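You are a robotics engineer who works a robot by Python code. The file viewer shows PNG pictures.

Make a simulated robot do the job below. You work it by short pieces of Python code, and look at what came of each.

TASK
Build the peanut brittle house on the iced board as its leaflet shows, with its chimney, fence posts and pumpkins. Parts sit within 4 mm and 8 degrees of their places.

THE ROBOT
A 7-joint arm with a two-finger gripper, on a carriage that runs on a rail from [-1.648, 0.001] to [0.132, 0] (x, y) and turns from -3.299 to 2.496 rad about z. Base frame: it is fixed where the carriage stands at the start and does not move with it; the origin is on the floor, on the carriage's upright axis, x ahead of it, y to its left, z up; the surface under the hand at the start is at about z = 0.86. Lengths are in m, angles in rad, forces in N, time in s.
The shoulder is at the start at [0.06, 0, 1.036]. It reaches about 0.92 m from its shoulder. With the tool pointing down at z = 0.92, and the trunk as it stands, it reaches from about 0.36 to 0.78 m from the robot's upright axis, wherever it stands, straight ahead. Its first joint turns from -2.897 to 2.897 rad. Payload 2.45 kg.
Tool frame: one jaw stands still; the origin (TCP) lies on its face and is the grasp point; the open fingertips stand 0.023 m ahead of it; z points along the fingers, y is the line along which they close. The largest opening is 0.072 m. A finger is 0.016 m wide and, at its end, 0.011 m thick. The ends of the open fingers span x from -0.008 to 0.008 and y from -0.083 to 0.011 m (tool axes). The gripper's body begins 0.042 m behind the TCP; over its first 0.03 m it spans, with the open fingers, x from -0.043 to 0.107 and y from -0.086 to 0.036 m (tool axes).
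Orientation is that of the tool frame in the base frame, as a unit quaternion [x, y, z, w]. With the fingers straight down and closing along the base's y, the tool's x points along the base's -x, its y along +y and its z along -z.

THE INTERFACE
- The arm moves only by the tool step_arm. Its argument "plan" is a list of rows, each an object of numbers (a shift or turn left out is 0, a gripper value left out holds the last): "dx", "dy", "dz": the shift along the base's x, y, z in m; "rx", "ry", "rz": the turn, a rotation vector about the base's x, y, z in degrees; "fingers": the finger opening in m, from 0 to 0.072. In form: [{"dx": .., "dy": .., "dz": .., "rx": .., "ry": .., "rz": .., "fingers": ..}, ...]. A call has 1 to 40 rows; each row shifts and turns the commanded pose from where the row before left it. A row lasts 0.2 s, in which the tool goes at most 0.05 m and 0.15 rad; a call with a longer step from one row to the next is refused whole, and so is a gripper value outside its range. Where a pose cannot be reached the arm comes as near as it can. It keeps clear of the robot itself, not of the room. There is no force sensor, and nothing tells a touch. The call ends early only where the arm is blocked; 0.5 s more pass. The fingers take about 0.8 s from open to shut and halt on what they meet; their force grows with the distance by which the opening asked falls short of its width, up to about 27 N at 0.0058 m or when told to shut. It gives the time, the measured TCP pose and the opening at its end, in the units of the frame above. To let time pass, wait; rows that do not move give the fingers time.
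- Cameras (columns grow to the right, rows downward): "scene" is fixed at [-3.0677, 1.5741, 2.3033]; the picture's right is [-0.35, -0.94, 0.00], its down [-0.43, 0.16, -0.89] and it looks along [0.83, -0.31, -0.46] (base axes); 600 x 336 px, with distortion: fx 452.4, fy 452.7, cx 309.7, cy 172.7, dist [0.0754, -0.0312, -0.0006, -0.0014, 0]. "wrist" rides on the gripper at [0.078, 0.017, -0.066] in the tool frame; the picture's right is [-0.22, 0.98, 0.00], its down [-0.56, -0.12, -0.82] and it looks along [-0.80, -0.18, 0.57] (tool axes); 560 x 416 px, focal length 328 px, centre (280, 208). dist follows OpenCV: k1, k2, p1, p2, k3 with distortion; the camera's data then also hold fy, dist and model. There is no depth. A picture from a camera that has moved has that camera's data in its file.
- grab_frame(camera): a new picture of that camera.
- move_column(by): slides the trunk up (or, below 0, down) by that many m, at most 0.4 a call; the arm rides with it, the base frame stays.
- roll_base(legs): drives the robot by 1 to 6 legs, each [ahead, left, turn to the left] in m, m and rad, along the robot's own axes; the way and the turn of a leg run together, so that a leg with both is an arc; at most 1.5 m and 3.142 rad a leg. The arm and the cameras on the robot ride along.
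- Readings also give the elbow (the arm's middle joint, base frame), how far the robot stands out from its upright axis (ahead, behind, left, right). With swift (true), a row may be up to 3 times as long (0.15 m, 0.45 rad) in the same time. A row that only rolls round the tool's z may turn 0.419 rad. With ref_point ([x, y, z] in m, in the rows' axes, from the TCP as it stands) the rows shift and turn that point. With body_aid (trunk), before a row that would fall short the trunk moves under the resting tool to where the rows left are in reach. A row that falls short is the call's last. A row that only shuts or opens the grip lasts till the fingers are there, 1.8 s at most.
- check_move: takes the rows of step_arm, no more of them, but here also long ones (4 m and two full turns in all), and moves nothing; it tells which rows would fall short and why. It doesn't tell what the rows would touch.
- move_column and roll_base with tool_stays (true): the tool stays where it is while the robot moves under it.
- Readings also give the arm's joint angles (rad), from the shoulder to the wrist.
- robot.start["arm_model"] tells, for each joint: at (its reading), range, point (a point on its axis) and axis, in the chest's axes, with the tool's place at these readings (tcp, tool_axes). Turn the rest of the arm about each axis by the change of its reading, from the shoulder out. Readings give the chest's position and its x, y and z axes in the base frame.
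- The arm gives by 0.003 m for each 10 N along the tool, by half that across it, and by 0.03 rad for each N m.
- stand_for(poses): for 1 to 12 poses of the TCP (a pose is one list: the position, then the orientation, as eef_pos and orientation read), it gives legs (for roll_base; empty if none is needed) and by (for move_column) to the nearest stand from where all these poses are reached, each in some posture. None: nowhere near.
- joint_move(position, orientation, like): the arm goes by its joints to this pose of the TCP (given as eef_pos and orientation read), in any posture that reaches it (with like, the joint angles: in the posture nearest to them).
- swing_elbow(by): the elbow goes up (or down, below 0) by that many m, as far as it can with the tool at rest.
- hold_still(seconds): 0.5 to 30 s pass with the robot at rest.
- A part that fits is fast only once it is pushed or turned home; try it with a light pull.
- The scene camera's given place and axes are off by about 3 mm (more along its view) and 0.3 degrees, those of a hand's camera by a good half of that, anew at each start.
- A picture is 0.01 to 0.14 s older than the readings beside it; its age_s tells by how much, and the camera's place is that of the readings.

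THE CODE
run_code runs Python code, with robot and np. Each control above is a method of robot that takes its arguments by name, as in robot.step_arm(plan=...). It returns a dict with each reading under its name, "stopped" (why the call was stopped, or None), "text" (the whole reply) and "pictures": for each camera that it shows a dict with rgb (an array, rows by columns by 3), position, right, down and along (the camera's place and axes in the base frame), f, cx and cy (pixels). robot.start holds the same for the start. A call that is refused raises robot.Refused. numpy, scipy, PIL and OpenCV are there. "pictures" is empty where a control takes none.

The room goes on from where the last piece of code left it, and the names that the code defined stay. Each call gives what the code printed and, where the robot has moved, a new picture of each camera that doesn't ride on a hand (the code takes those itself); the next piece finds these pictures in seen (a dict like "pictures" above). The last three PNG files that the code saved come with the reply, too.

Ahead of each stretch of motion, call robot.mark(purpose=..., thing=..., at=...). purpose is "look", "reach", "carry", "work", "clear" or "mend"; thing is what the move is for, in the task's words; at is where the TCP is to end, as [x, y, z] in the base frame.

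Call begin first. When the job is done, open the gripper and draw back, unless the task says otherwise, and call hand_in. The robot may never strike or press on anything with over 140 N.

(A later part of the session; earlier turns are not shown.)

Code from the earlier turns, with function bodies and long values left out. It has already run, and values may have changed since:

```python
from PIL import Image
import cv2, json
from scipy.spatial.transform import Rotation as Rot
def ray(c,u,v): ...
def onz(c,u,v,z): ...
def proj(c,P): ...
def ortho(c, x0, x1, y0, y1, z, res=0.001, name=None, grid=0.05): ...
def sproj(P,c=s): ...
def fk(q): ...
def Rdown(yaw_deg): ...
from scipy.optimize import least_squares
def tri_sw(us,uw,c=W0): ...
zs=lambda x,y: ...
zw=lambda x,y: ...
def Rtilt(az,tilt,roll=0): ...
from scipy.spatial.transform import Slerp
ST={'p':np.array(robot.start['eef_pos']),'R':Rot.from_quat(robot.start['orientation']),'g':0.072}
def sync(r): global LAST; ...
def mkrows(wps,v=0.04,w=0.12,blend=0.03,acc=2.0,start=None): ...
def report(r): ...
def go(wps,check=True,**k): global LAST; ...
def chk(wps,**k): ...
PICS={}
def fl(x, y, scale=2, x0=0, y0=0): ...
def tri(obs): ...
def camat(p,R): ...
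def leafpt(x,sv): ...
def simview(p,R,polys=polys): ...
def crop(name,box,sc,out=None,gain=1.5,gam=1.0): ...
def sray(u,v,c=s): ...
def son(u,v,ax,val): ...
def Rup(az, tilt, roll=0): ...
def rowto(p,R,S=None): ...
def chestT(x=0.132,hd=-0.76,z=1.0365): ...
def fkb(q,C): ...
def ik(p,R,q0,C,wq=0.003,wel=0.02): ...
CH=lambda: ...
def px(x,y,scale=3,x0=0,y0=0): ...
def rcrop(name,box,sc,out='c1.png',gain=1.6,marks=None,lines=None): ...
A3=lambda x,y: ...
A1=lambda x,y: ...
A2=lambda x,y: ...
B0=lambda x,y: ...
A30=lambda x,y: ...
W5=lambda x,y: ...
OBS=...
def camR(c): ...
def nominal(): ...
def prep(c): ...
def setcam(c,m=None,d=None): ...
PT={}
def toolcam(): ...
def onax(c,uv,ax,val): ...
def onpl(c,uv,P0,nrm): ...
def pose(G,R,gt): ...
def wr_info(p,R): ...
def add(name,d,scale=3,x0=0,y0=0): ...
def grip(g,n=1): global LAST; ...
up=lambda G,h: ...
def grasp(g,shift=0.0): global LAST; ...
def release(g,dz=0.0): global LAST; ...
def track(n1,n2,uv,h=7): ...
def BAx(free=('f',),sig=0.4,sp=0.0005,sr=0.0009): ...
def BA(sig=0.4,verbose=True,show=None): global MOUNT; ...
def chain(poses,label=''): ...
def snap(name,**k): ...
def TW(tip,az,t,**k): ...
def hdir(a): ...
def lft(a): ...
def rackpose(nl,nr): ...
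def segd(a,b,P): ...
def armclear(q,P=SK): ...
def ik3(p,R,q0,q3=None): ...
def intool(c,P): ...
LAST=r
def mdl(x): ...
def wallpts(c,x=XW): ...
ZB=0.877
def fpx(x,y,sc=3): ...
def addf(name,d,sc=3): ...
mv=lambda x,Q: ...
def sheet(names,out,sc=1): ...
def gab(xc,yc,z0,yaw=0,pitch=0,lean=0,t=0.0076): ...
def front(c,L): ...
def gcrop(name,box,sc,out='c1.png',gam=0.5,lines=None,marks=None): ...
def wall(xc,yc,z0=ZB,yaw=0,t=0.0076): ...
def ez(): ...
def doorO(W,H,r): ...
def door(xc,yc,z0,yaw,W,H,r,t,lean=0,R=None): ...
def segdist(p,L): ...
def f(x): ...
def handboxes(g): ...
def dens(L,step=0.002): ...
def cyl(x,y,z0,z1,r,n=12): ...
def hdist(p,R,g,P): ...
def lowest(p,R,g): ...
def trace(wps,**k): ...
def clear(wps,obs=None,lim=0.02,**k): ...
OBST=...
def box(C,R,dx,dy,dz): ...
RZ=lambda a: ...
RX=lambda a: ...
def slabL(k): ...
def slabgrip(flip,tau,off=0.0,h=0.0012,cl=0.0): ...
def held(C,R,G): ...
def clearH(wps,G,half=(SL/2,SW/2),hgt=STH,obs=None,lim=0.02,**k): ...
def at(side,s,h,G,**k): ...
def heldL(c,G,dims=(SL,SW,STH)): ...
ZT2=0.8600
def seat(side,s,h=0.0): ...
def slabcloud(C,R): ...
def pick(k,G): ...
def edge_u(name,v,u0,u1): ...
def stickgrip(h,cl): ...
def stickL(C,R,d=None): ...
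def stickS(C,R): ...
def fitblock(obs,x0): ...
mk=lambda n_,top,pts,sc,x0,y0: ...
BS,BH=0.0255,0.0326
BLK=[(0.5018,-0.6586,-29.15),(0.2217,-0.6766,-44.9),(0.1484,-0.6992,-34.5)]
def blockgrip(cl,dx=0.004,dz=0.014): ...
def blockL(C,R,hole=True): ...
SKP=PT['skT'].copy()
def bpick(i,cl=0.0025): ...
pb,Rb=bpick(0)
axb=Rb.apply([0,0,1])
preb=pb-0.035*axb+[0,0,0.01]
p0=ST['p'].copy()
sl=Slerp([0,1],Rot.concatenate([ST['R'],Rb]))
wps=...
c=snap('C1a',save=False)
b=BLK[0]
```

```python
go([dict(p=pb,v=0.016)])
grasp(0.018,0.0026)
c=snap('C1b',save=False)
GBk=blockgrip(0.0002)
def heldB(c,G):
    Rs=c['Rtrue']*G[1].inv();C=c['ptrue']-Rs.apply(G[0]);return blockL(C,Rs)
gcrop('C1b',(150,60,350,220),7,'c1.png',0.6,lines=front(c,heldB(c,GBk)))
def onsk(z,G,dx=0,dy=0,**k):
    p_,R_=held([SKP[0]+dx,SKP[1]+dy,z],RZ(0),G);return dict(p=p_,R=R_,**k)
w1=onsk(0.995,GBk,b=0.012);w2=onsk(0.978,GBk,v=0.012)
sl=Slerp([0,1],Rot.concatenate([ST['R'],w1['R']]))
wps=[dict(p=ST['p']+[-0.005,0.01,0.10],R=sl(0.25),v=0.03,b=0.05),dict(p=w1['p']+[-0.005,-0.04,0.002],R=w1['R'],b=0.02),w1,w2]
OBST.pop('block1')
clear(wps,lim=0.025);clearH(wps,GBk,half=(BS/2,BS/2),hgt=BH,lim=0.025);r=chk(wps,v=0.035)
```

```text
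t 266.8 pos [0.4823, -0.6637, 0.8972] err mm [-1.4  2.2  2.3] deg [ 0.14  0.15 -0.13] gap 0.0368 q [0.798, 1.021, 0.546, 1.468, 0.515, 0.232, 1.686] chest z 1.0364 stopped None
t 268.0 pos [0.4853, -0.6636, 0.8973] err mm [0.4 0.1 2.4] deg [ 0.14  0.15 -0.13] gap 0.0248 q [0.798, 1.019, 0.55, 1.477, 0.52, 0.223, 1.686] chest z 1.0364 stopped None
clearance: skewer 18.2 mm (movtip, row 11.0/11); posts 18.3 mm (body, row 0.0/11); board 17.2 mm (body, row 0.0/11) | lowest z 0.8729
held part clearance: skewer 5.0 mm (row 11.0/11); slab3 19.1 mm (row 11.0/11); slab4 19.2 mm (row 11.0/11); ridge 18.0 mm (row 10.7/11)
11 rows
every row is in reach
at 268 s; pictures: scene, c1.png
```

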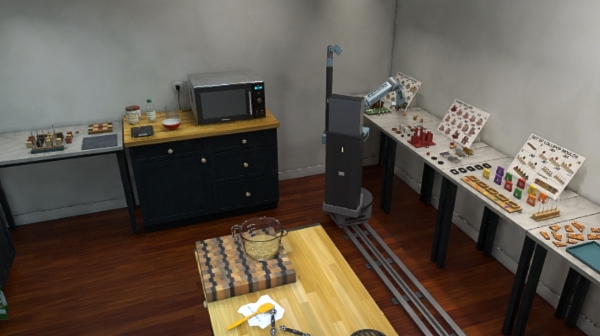

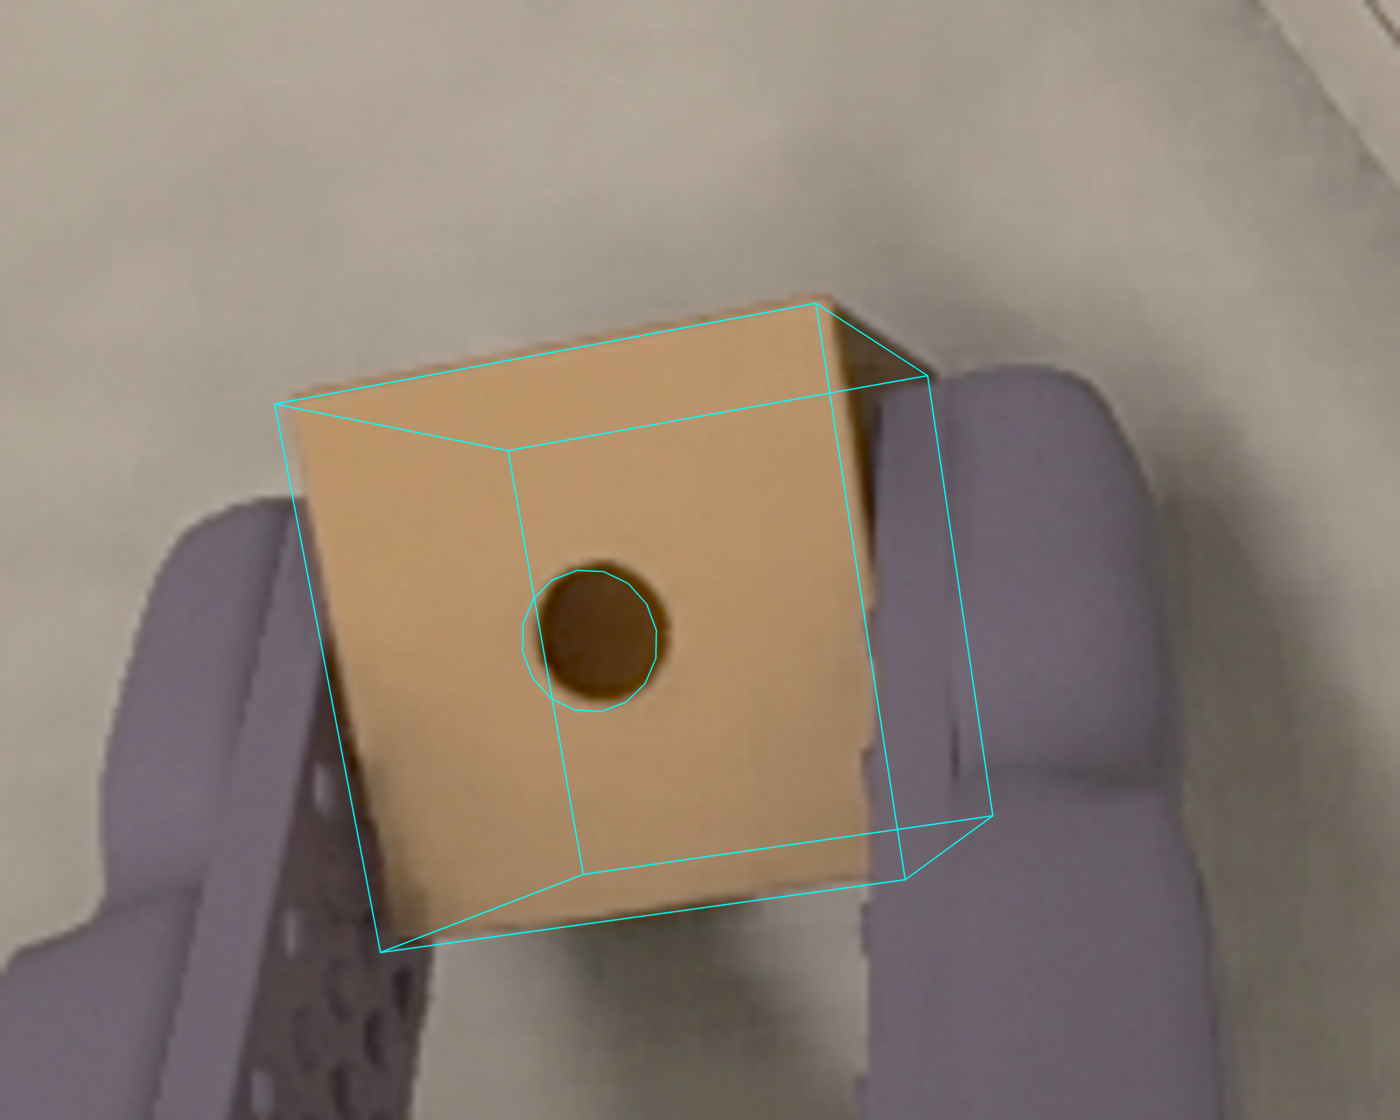

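```python
robot.mark(purpose='carry',thing='first chimney block',at=onsk(ZB,GBk)['p'].tolist())
go(wps,v=0.035)
print(armclear(LAST['joint angles']))
c=snap('C1c',save=False)
gcrop('C1c',(0,0,560,310),3,'c2.png',0.6,marks=[PT[k] for k in ('ring2','ring3','sock3','sock4','K1','K2','stemA','stopBN')])
gcrop('C1c',(150,60,350,220),7,'c1.png',0.6)
```

```text
t 270.6 pos [0.5137, -0.4952, 1.0151] err mm [-0.8  1.   2.2] deg [-0.21 -0.03 -0.09] gap 0.0248 q [0.901, 0.705, 0.757, 1.822, 0.431, 0.506, 1.422] chest z 1.0375 stopped None
forearm axis to point 0.219, elbow [ 0.176 -0.327  1.329] wrist [ 0.386 -0.495  1.143]
at 271 s; pictures: scene, c2.png, c1.png
```

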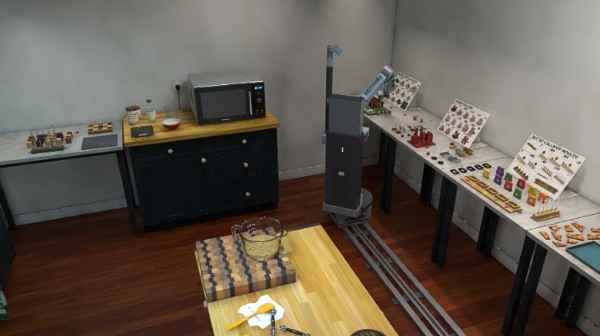

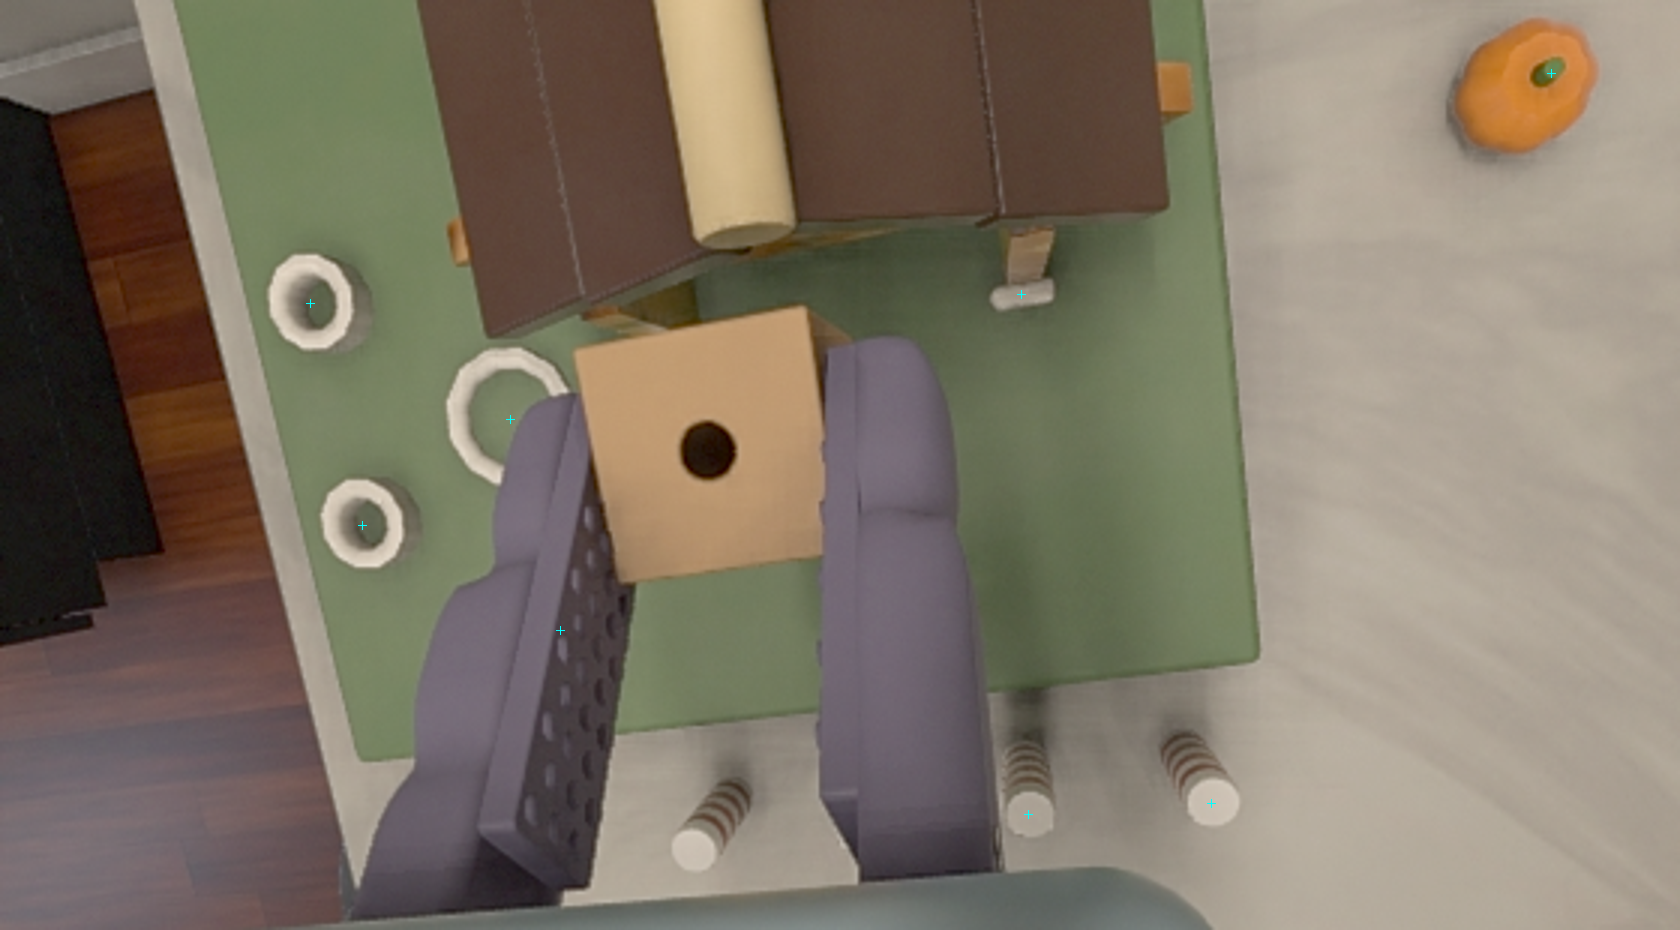

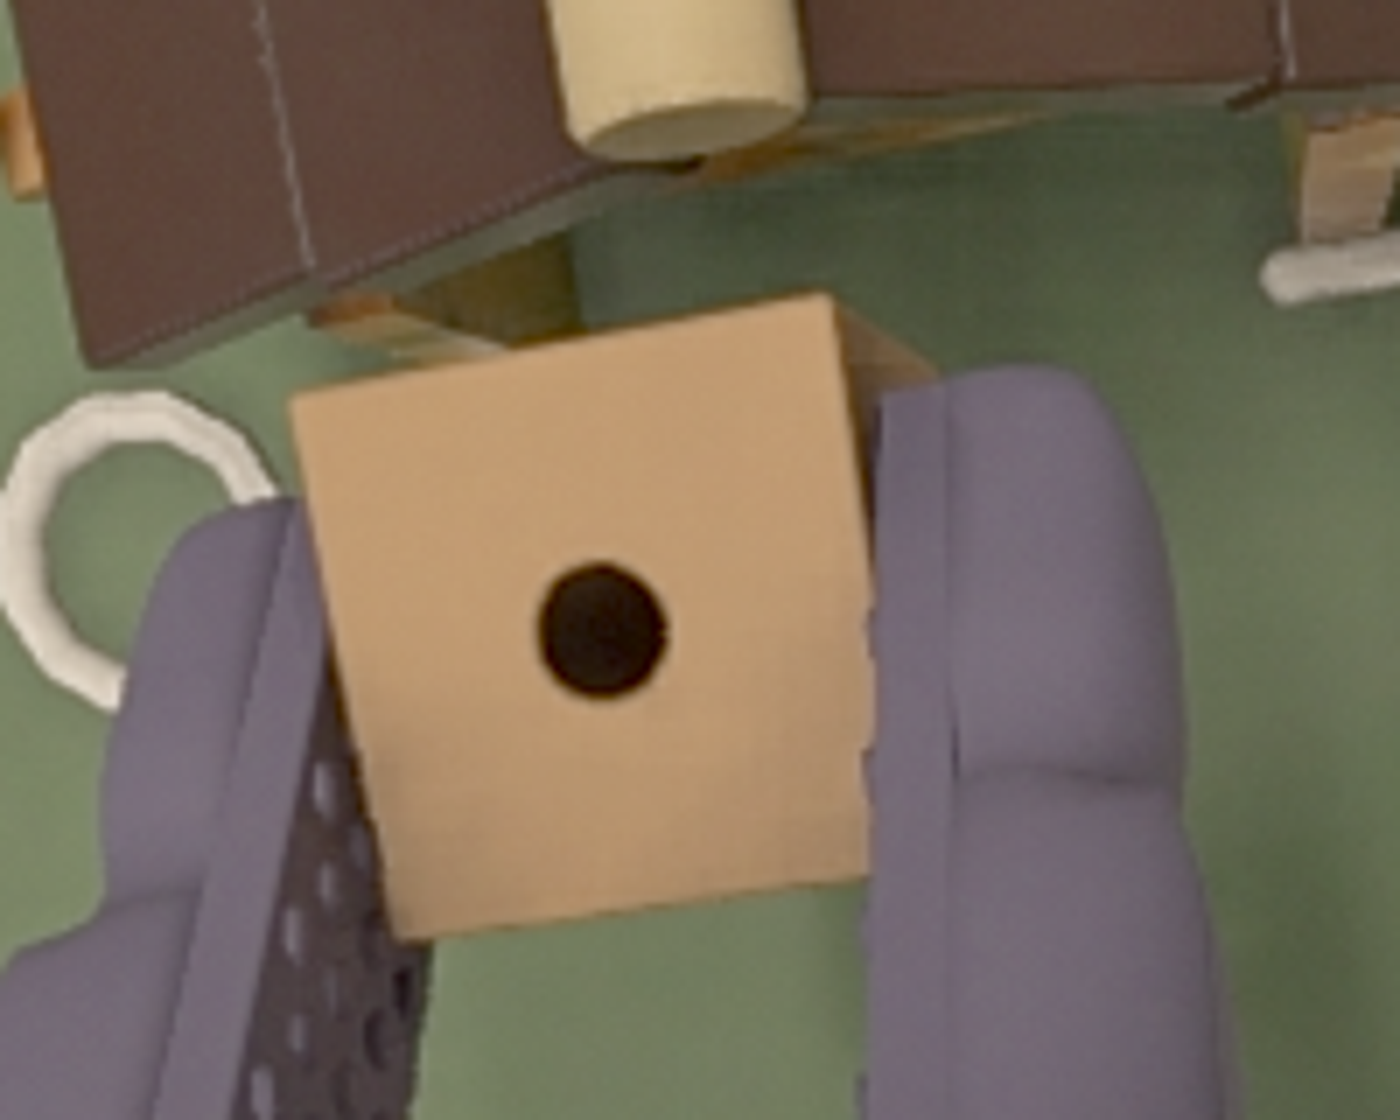

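```python
def tiles(name,keys,r=18,sc=10,out='c1.png',pts=None):
    c=PICS[name];T=[];info={}
    for k in keys:
        P=PT[k] if pts is None or k not in pts else pts[k]
        uv=proj(c,P);x0=int(round(uv[0]))-r;y0=int(round(uv[1]))-r;info[k]=(x0,y0)
        I=gcrop(name,(x0,y0,x0+2*r,y0+2*r),sc,None,0.8,marks=[P]).copy();cv2.putText(I,k,(5,20),0,0.7,(0,0,255),2);T.append(I)
    while len(T)%4: T.append(np.zeros_like(T[0]))
    Image.fromarray(np.vstack([np.hstack(T[i:i+4]) for i in range(0,len(T),4)])).save(out);return info
def addt(name,info,d,r=18,sc=10):
    for k,(x,y) in d.items(): add(name,{k:(x%(2*r*sc),y%(2*r*sc))},sc,*info[k])
info=tiles('C1c',['sock3','sock4','K1','K2','stemA','stopBN'])
```

```text
at 271 s; pictures: c1.png
```

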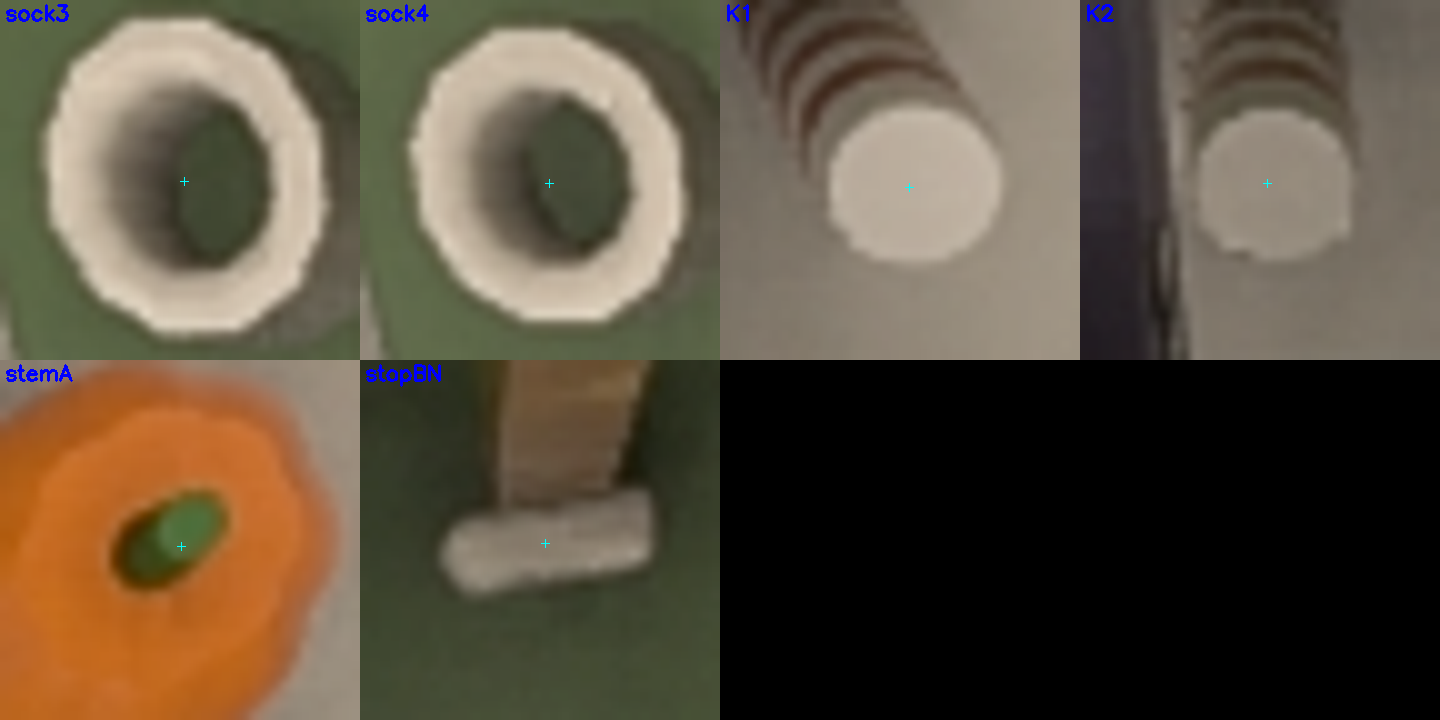

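```python
addt('C1c',info,dict(sock3=(186,176),sock4=(548,176),K1=(915,184),K2=(1276,184),stemA=(194,526),stopBN=(553,541)))
add('C1a',dict(hole1=(707,434)),5,100,0)
BA(verbose=False,show=['C1c','C1a','skT','hole1'])
def fitheld(name,cor,hole,G0,free_pitch=False):
    """cor: far-left, far-right, near-left top corners (pixels). returns block pose in the tool frame as a grip G"""
    tc=toolcam()
    def G_(x): return (G0[0]+x[:3],Rot.from_euler('y',x[3],degrees=True)*G0[1])
    def f(x):
        G=G_(x);loc=np.array([[BS/2,BS/2,BH],[BS/2,-BS/2,BH],[-BS/2,BS/2,BH],[0,0,BH]])
        r=(proj(tc,G[1].inv().apply(loc-G[0]))-np.array(list(cor)+[hole]))*np.array([1,1,1,3])[:,None]
        return np.r_[r.ravel(),x[3]*(0.3 if free_pitch else 5),(x[1]-0.0004)/0.0003]
    r=least_squares(f,np.zeros(4),x_scale=[1e-3,1e-3,1e-3,1]);print('fit',r.x,r.fun.round(1));return G_(r.x)
P7=lambda x,y:px(x,y,7,150,60)
G1k=fitheld('C1c',[P7(291,395),P7(829,291),P7(396,942)],P7(602,631),GBk)
def holeworld(c,G):
    Rs=c['Rtrue']*G[1].inv();C=c['ptrue']-Rs.apply(G[0]);return C,Rs
c=PICS['C1c'];C,Rs=holeworld(c,G1k);SKP=PT['skT'].copy();print(c['ptrue'],c['cmd']['p']);print('hole bottom - skewer tip mm',((C-SKP)*1000).round(2),Rs.as_rotvec(degrees=True))
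```

```text
mount mm [-0.44  0.66  1.08] deg [ 0.12  0.01 -0.02] sd [0.18 0.17 0.28] [0.03 0.04 0.03] cost 238.5 n 511
C1a [-0.1  0.1 -0. ] [0. 0. 0.]
C1c [-0.2  0.4 -0.4] [ 0.02  0.01 -0.01]
hole1 [ 0.502  -0.6586  0.8934] [0.2 0.2 0.1 0.1 0.1 0.2 0. ]
skT [ 0.5268 -0.4834  0.9728] [0.1 0.  0.1]
fit [-0.0003  0.0005  0.0008  0.0006] [-0.2 -0.  -0.1  0.5 -0.2 -0.2  0.1 -0.1  0.   0.2]
[ 0.514  -0.4958  1.014 ] [ 0.5145 -0.4962  1.0129]
hole bottom - skewer tip mm [-0.11 -0.07  5.56] [-0.2139 -0.0083 -0.1109]
at 271 s; pictures: none, as the robot has not moved
```

```python
P0=ST['p'].copy()
go([dict(p=up(P0,-0.012),v=0.005)])
c=snap('C1d',save=False)
gcrop('C1d',(150,60,350,220),6,'c1.png',0.6,lines=front(c,heldB(c,G1k)))
```

```text
t 271.5 pos [0.5143, -0.495, 1.0032] err mm [-0.2  1.2  2.3] deg [-0.27  0.08 -0.24] gap 0.0248 q [0.902, 0.728, 0.759, 1.831, 0.442, 0.478, 1.408] chest z 1.0375 stopped None
at 272 s; pictures: scene, c1.png
```

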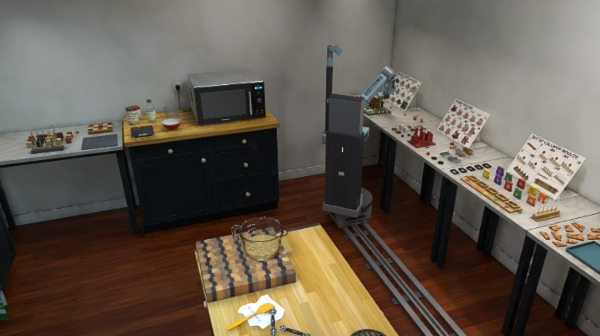

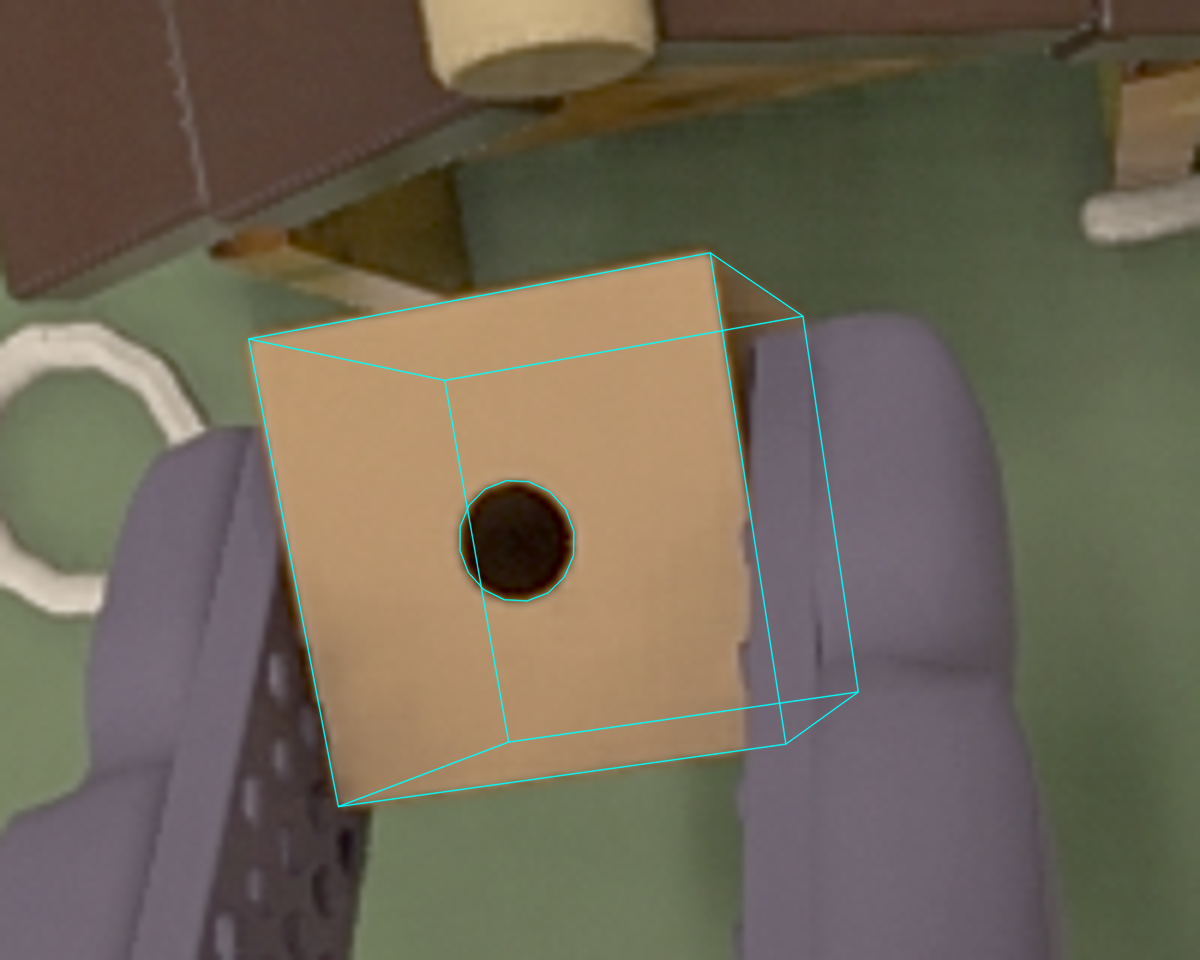

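```python
go([dict(p=up(P0,-0.045),v=0.012)])
c=snap('C1e',save=False)
A=gcrop('C1e',(170,80,320,220),6,None,0.6,marks=[SKP])
if ez()[2]<3.5:
    go([dict(p=up(P0,-0.094),v=0.016,b=0),dict(p=up(P0,-0.1012),v=0.006)])
c=snap('C1f',save=False)
B=gcrop('C1f',(170,80,320,220),6,None,0.6,marks=[SKP],lines=front(c,heldB(c,G1k)[:1]))
Image.fromarray(np.hstack([A,B])).save('c1.png')
gcrop('C1f',(0,0,560,310),3,'c2.png',0.6)
print(holeworld(c,G1k)[0])
```

```text
t 272.8 pos [0.5137, -0.4945, 0.9715] err mm [-0.8  1.7  3.6] deg [-0.27  0.08 -0.24] gap 0.0248 q [0.908, 0.798, 0.77, 1.852, 0.466, 0.398, 1.374] chest z 1.0375 stopped None
[ 0.5263 -0.4828  0.9346]
at 273 s; pictures: scene, c1.png, c2.png
```

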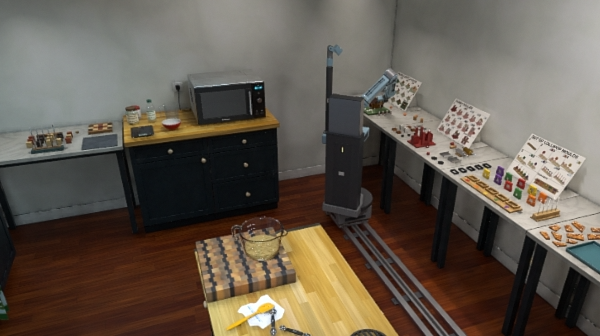

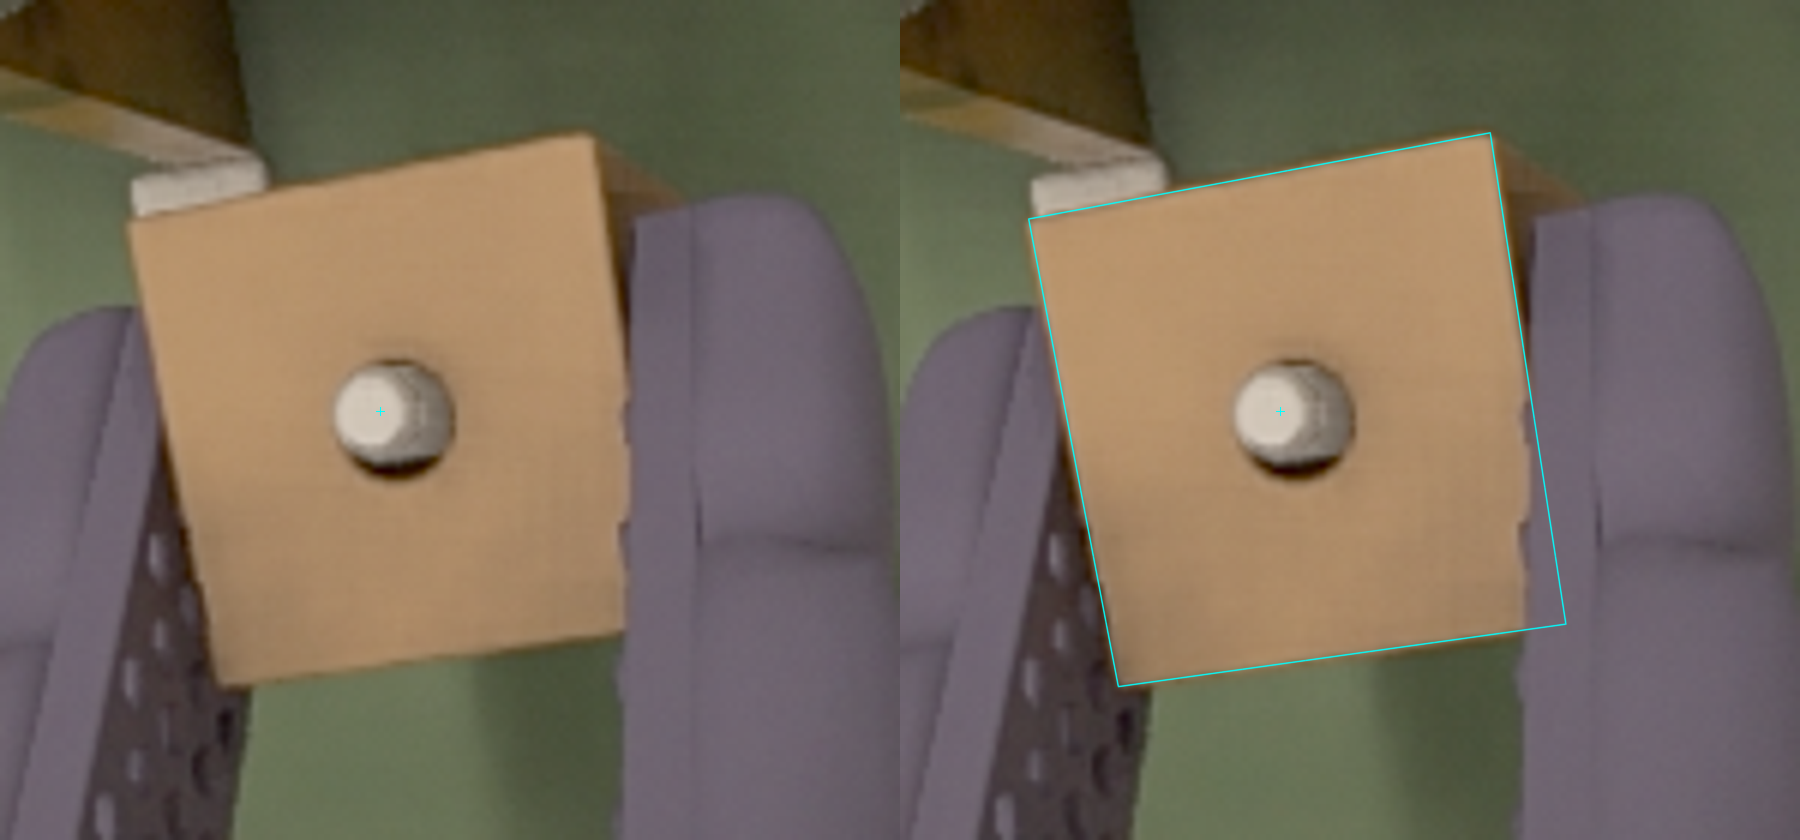

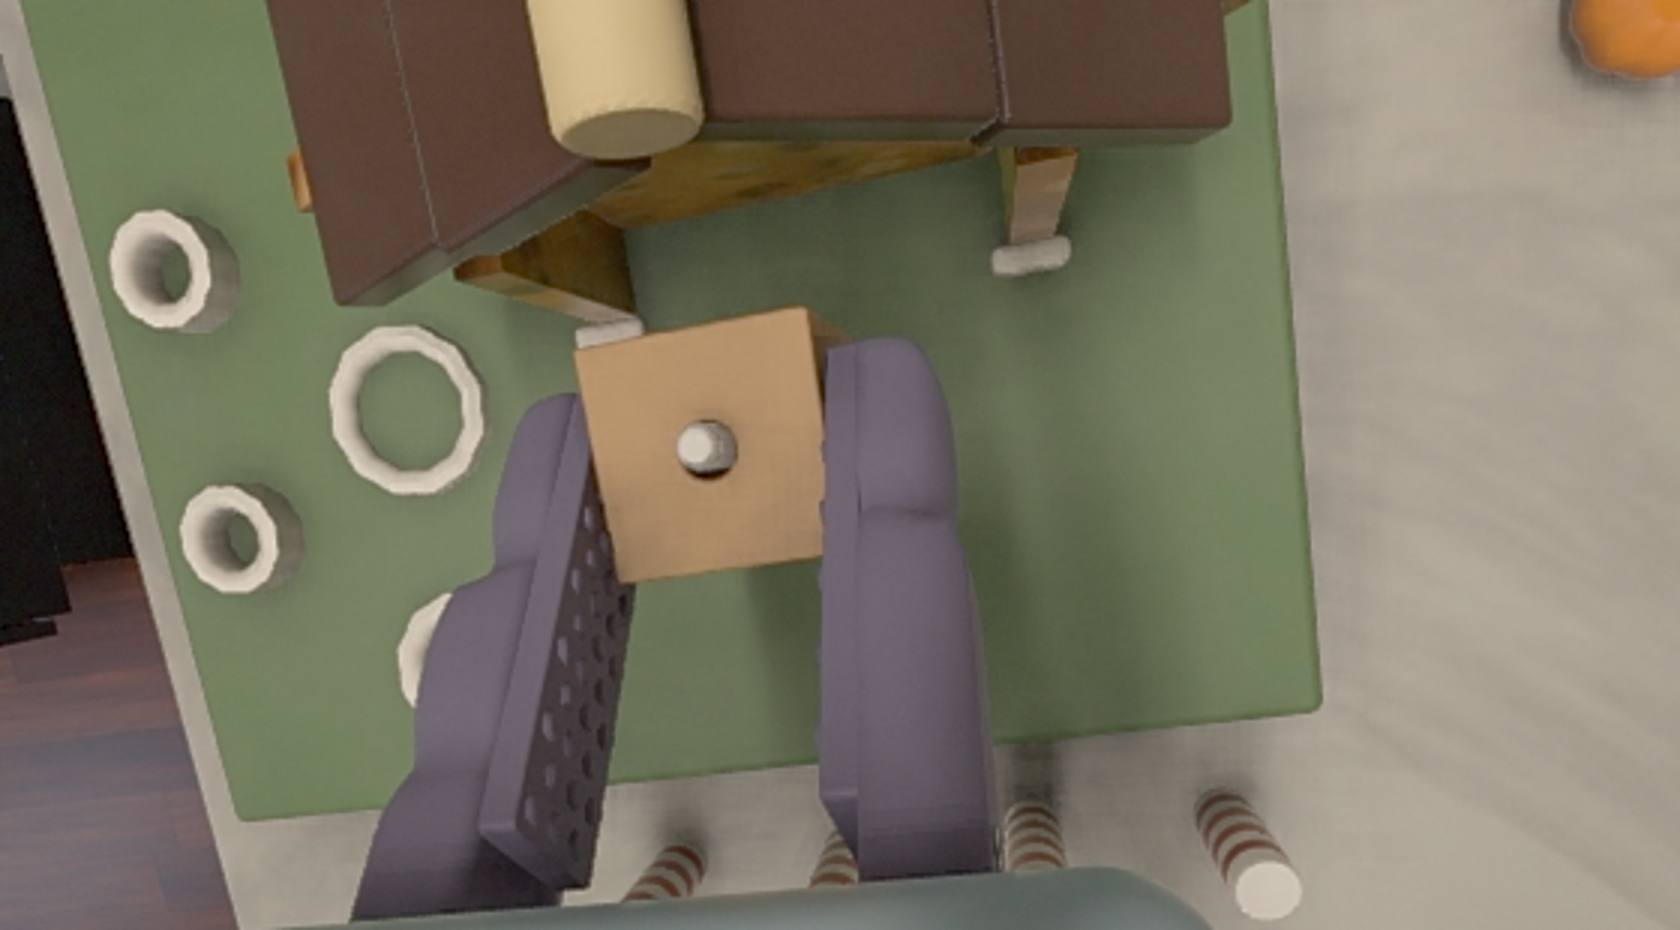

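```python
P0=P0+[0.0003,0,0]
go([dict(p=up(P0,-0.094),v=0.016,b=0),dict(p=up(P0,-0.1018),v=0.006)])
c=snap('C1g',save=False)
gcrop('C1g',(0,0,560,310),3,'c2.png',0.6,marks=[SKP,PT['ring2'],PT['stopBN']],lines=front(c,blockL([SKP[0],SKP[1],ZB],RZ(0))[:1]))
print(holeworld(c,G1k)[0],armclear(LAST['joint angles']))
```

```text
t 274.3 pos [0.5153, -0.4945, 0.9149] err mm [0.5 1.7 3.8] deg [-0.27 -0.13 -0.24] gap 0.0248 q [0.915, 0.927, 0.784, 1.864, 0.494, 0.278, 1.318] chest z 1.0377 stopped None
[ 0.5274 -0.4828  0.8792] forearm axis to point 0.157, elbow [ 0.167 -0.383  1.26 ] wrist [ 0.385 -0.495  1.044]
at 274 s; pictures: scene, c2.png
```

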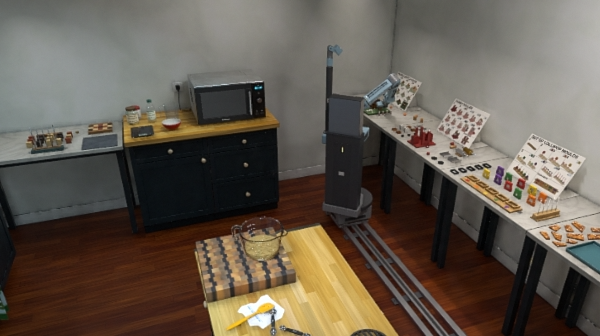

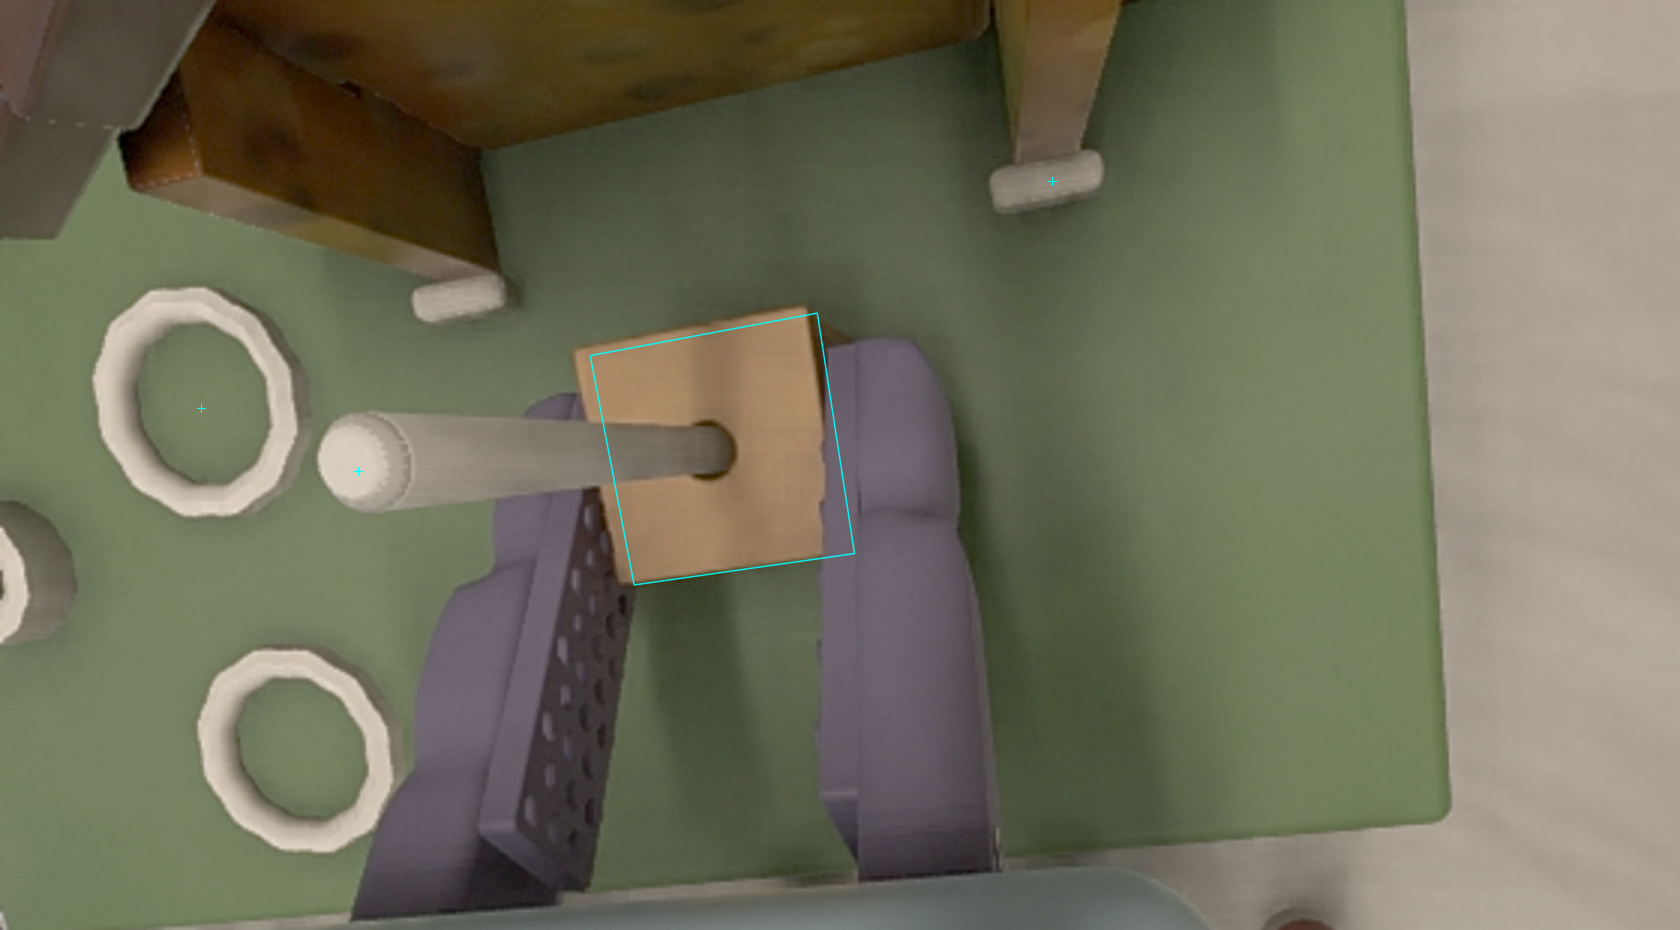

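```python
OBST['chim1']=dens(box([SKP[0],SKP[1],ZB],RZ(0),BS,BS,BH))
OBST['pumpkins']=np.concatenate([cyl(x,y,ZT2,0.881,0.013) for x,y in ((0.578,-0.6324),(0.3572,-0.6528),(0.278,-0.7278))])
robot.mark(purpose='clear',thing='first chimney block',at=(ST['p']-0.05*ST['R'].apply([0,0,1])).tolist())
release(0.037,-0.001)
c=snap('C1h',save=False)
gcrop('C1h',(100,60,350,220),5,'c2.png',0.6)
def nextblock(i):
    global pb,Rb,preb
    pb,Rb=bpick(i);pb=pb-[0,0,0.0015];axb=Rb.apply([0,0,1]);preb=pb-0.035*axb+[0,0,0.01]
    p0=ST['p'].copy();a0=ST['R'].apply([0,0,1]);sl=Slerp([0,1],Rot.concatenate([ST['R'],Rb]))
    return [dict(p=p0+[0,-0.003,0]-0.004*a0,v=0.008,b=0.002),dict(p=p0+[0,-0.004,0]-0.055*a0,v=0.025,b=0.02),dict(p=preb+[0.03,0.04,0.04],R=sl(0.9),b=0.03),dict(p=preb,R=Rb,v=0.025)]
wps=nextblock(1)
clear(wps,lim=0.025);r=chk(wps)
```

```text
t 275.2 pos [0.5133, -0.496, 0.9122] err mm [-1.5  0.2  2.1] deg [-0.12 -0.13 -0.3 ] gap 0.0366 q [0.915, 0.934, 0.784, 1.864, 0.494, 0.272, 1.316] chest z 1.0374 stopped None
clearance: walls 21.1 mm (movtip, row 0.0/14); skewer 4.3 mm (body, row 0.0/14); posts 15.6 mm (body, row 0.0/14); ridge 21.0 mm (body, row 0.0/14); block2 19.4 mm (fixtip, row 14.0/14); chim1 0.0 mm (fixtip, row 0.0/14) | lowest z 0.8881
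14 rows
every row is in reach
at 275 s; pictures: scene, c2.png
```

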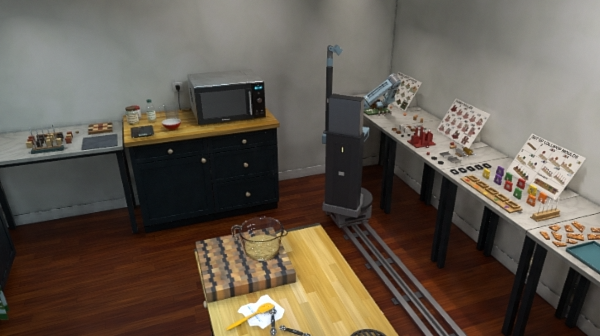

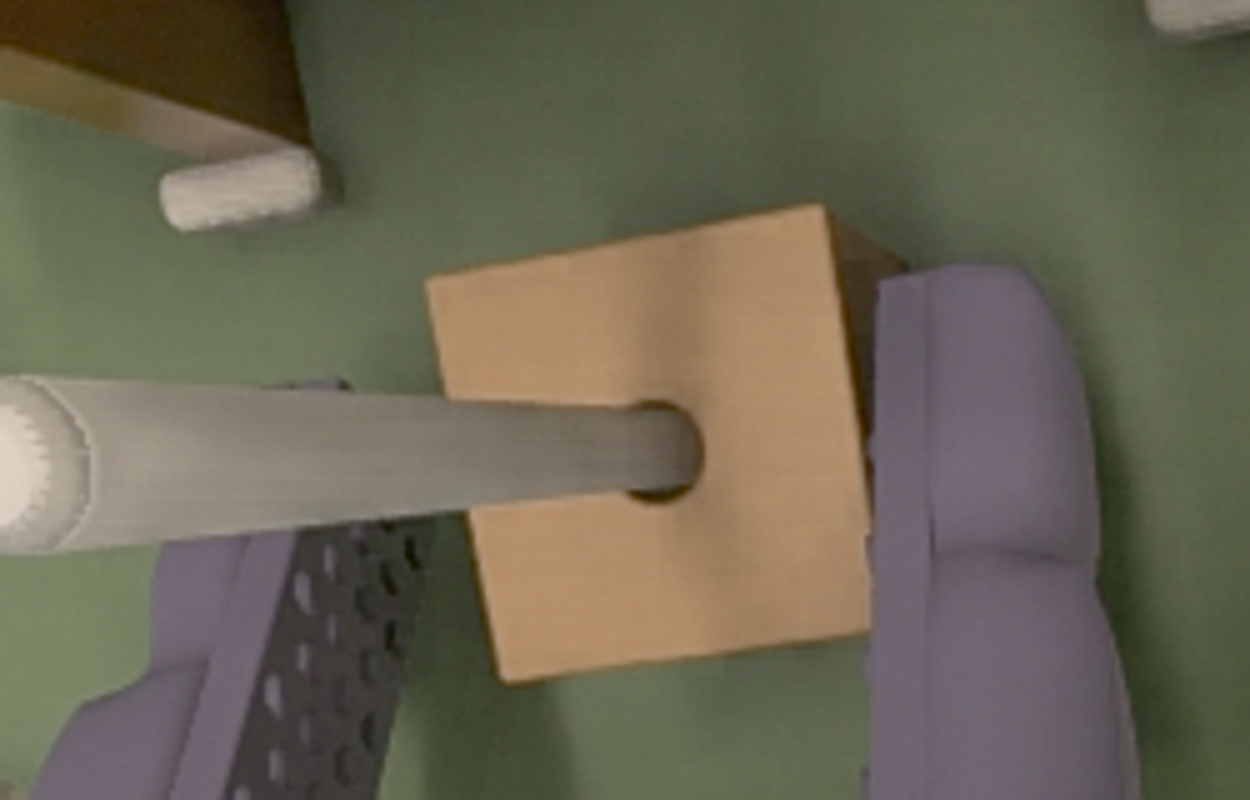

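```python
robot.mark(purpose='reach',thing='second chimney block',at=pb.tolist())
go(wps,w=0.14)
print(armclear(LAST['joint angles']))
c=snap('C2a',save=False)
gcrop('C2a',(0,0,560,310),3,'c2.png',0.6,lines=front(c,blockL([BLK[2][0],BLK[2][1],ZT2],RZ(BLK[2][2]))),marks=[PT['stemC'],PT['stemB']])
b=BLK[1]
gcrop('C2a',(150,20,350,160),7,'c1.png',0.6,lines=front(c,blockL([b[0],b[1],ZT2],RZ(b[2]))))
```

```text
t 278.4 pos [0.1848, -0.6614, 0.9305] err mm [ 0.1 -0.1  2.4] deg [-0.01  0.14  0.22] gap 0.0366 q [1.405, 0.895, 0.665, 1.731, 0.628, 0.271, 1.388] chest z 1.0377 stopped None
forearm axis to point 0.449, elbow [ 0.007 -0.334  1.268] wrist [ 0.093 -0.57   1.059]
at 278 s; pictures: scene, c2.png, c1.png
```

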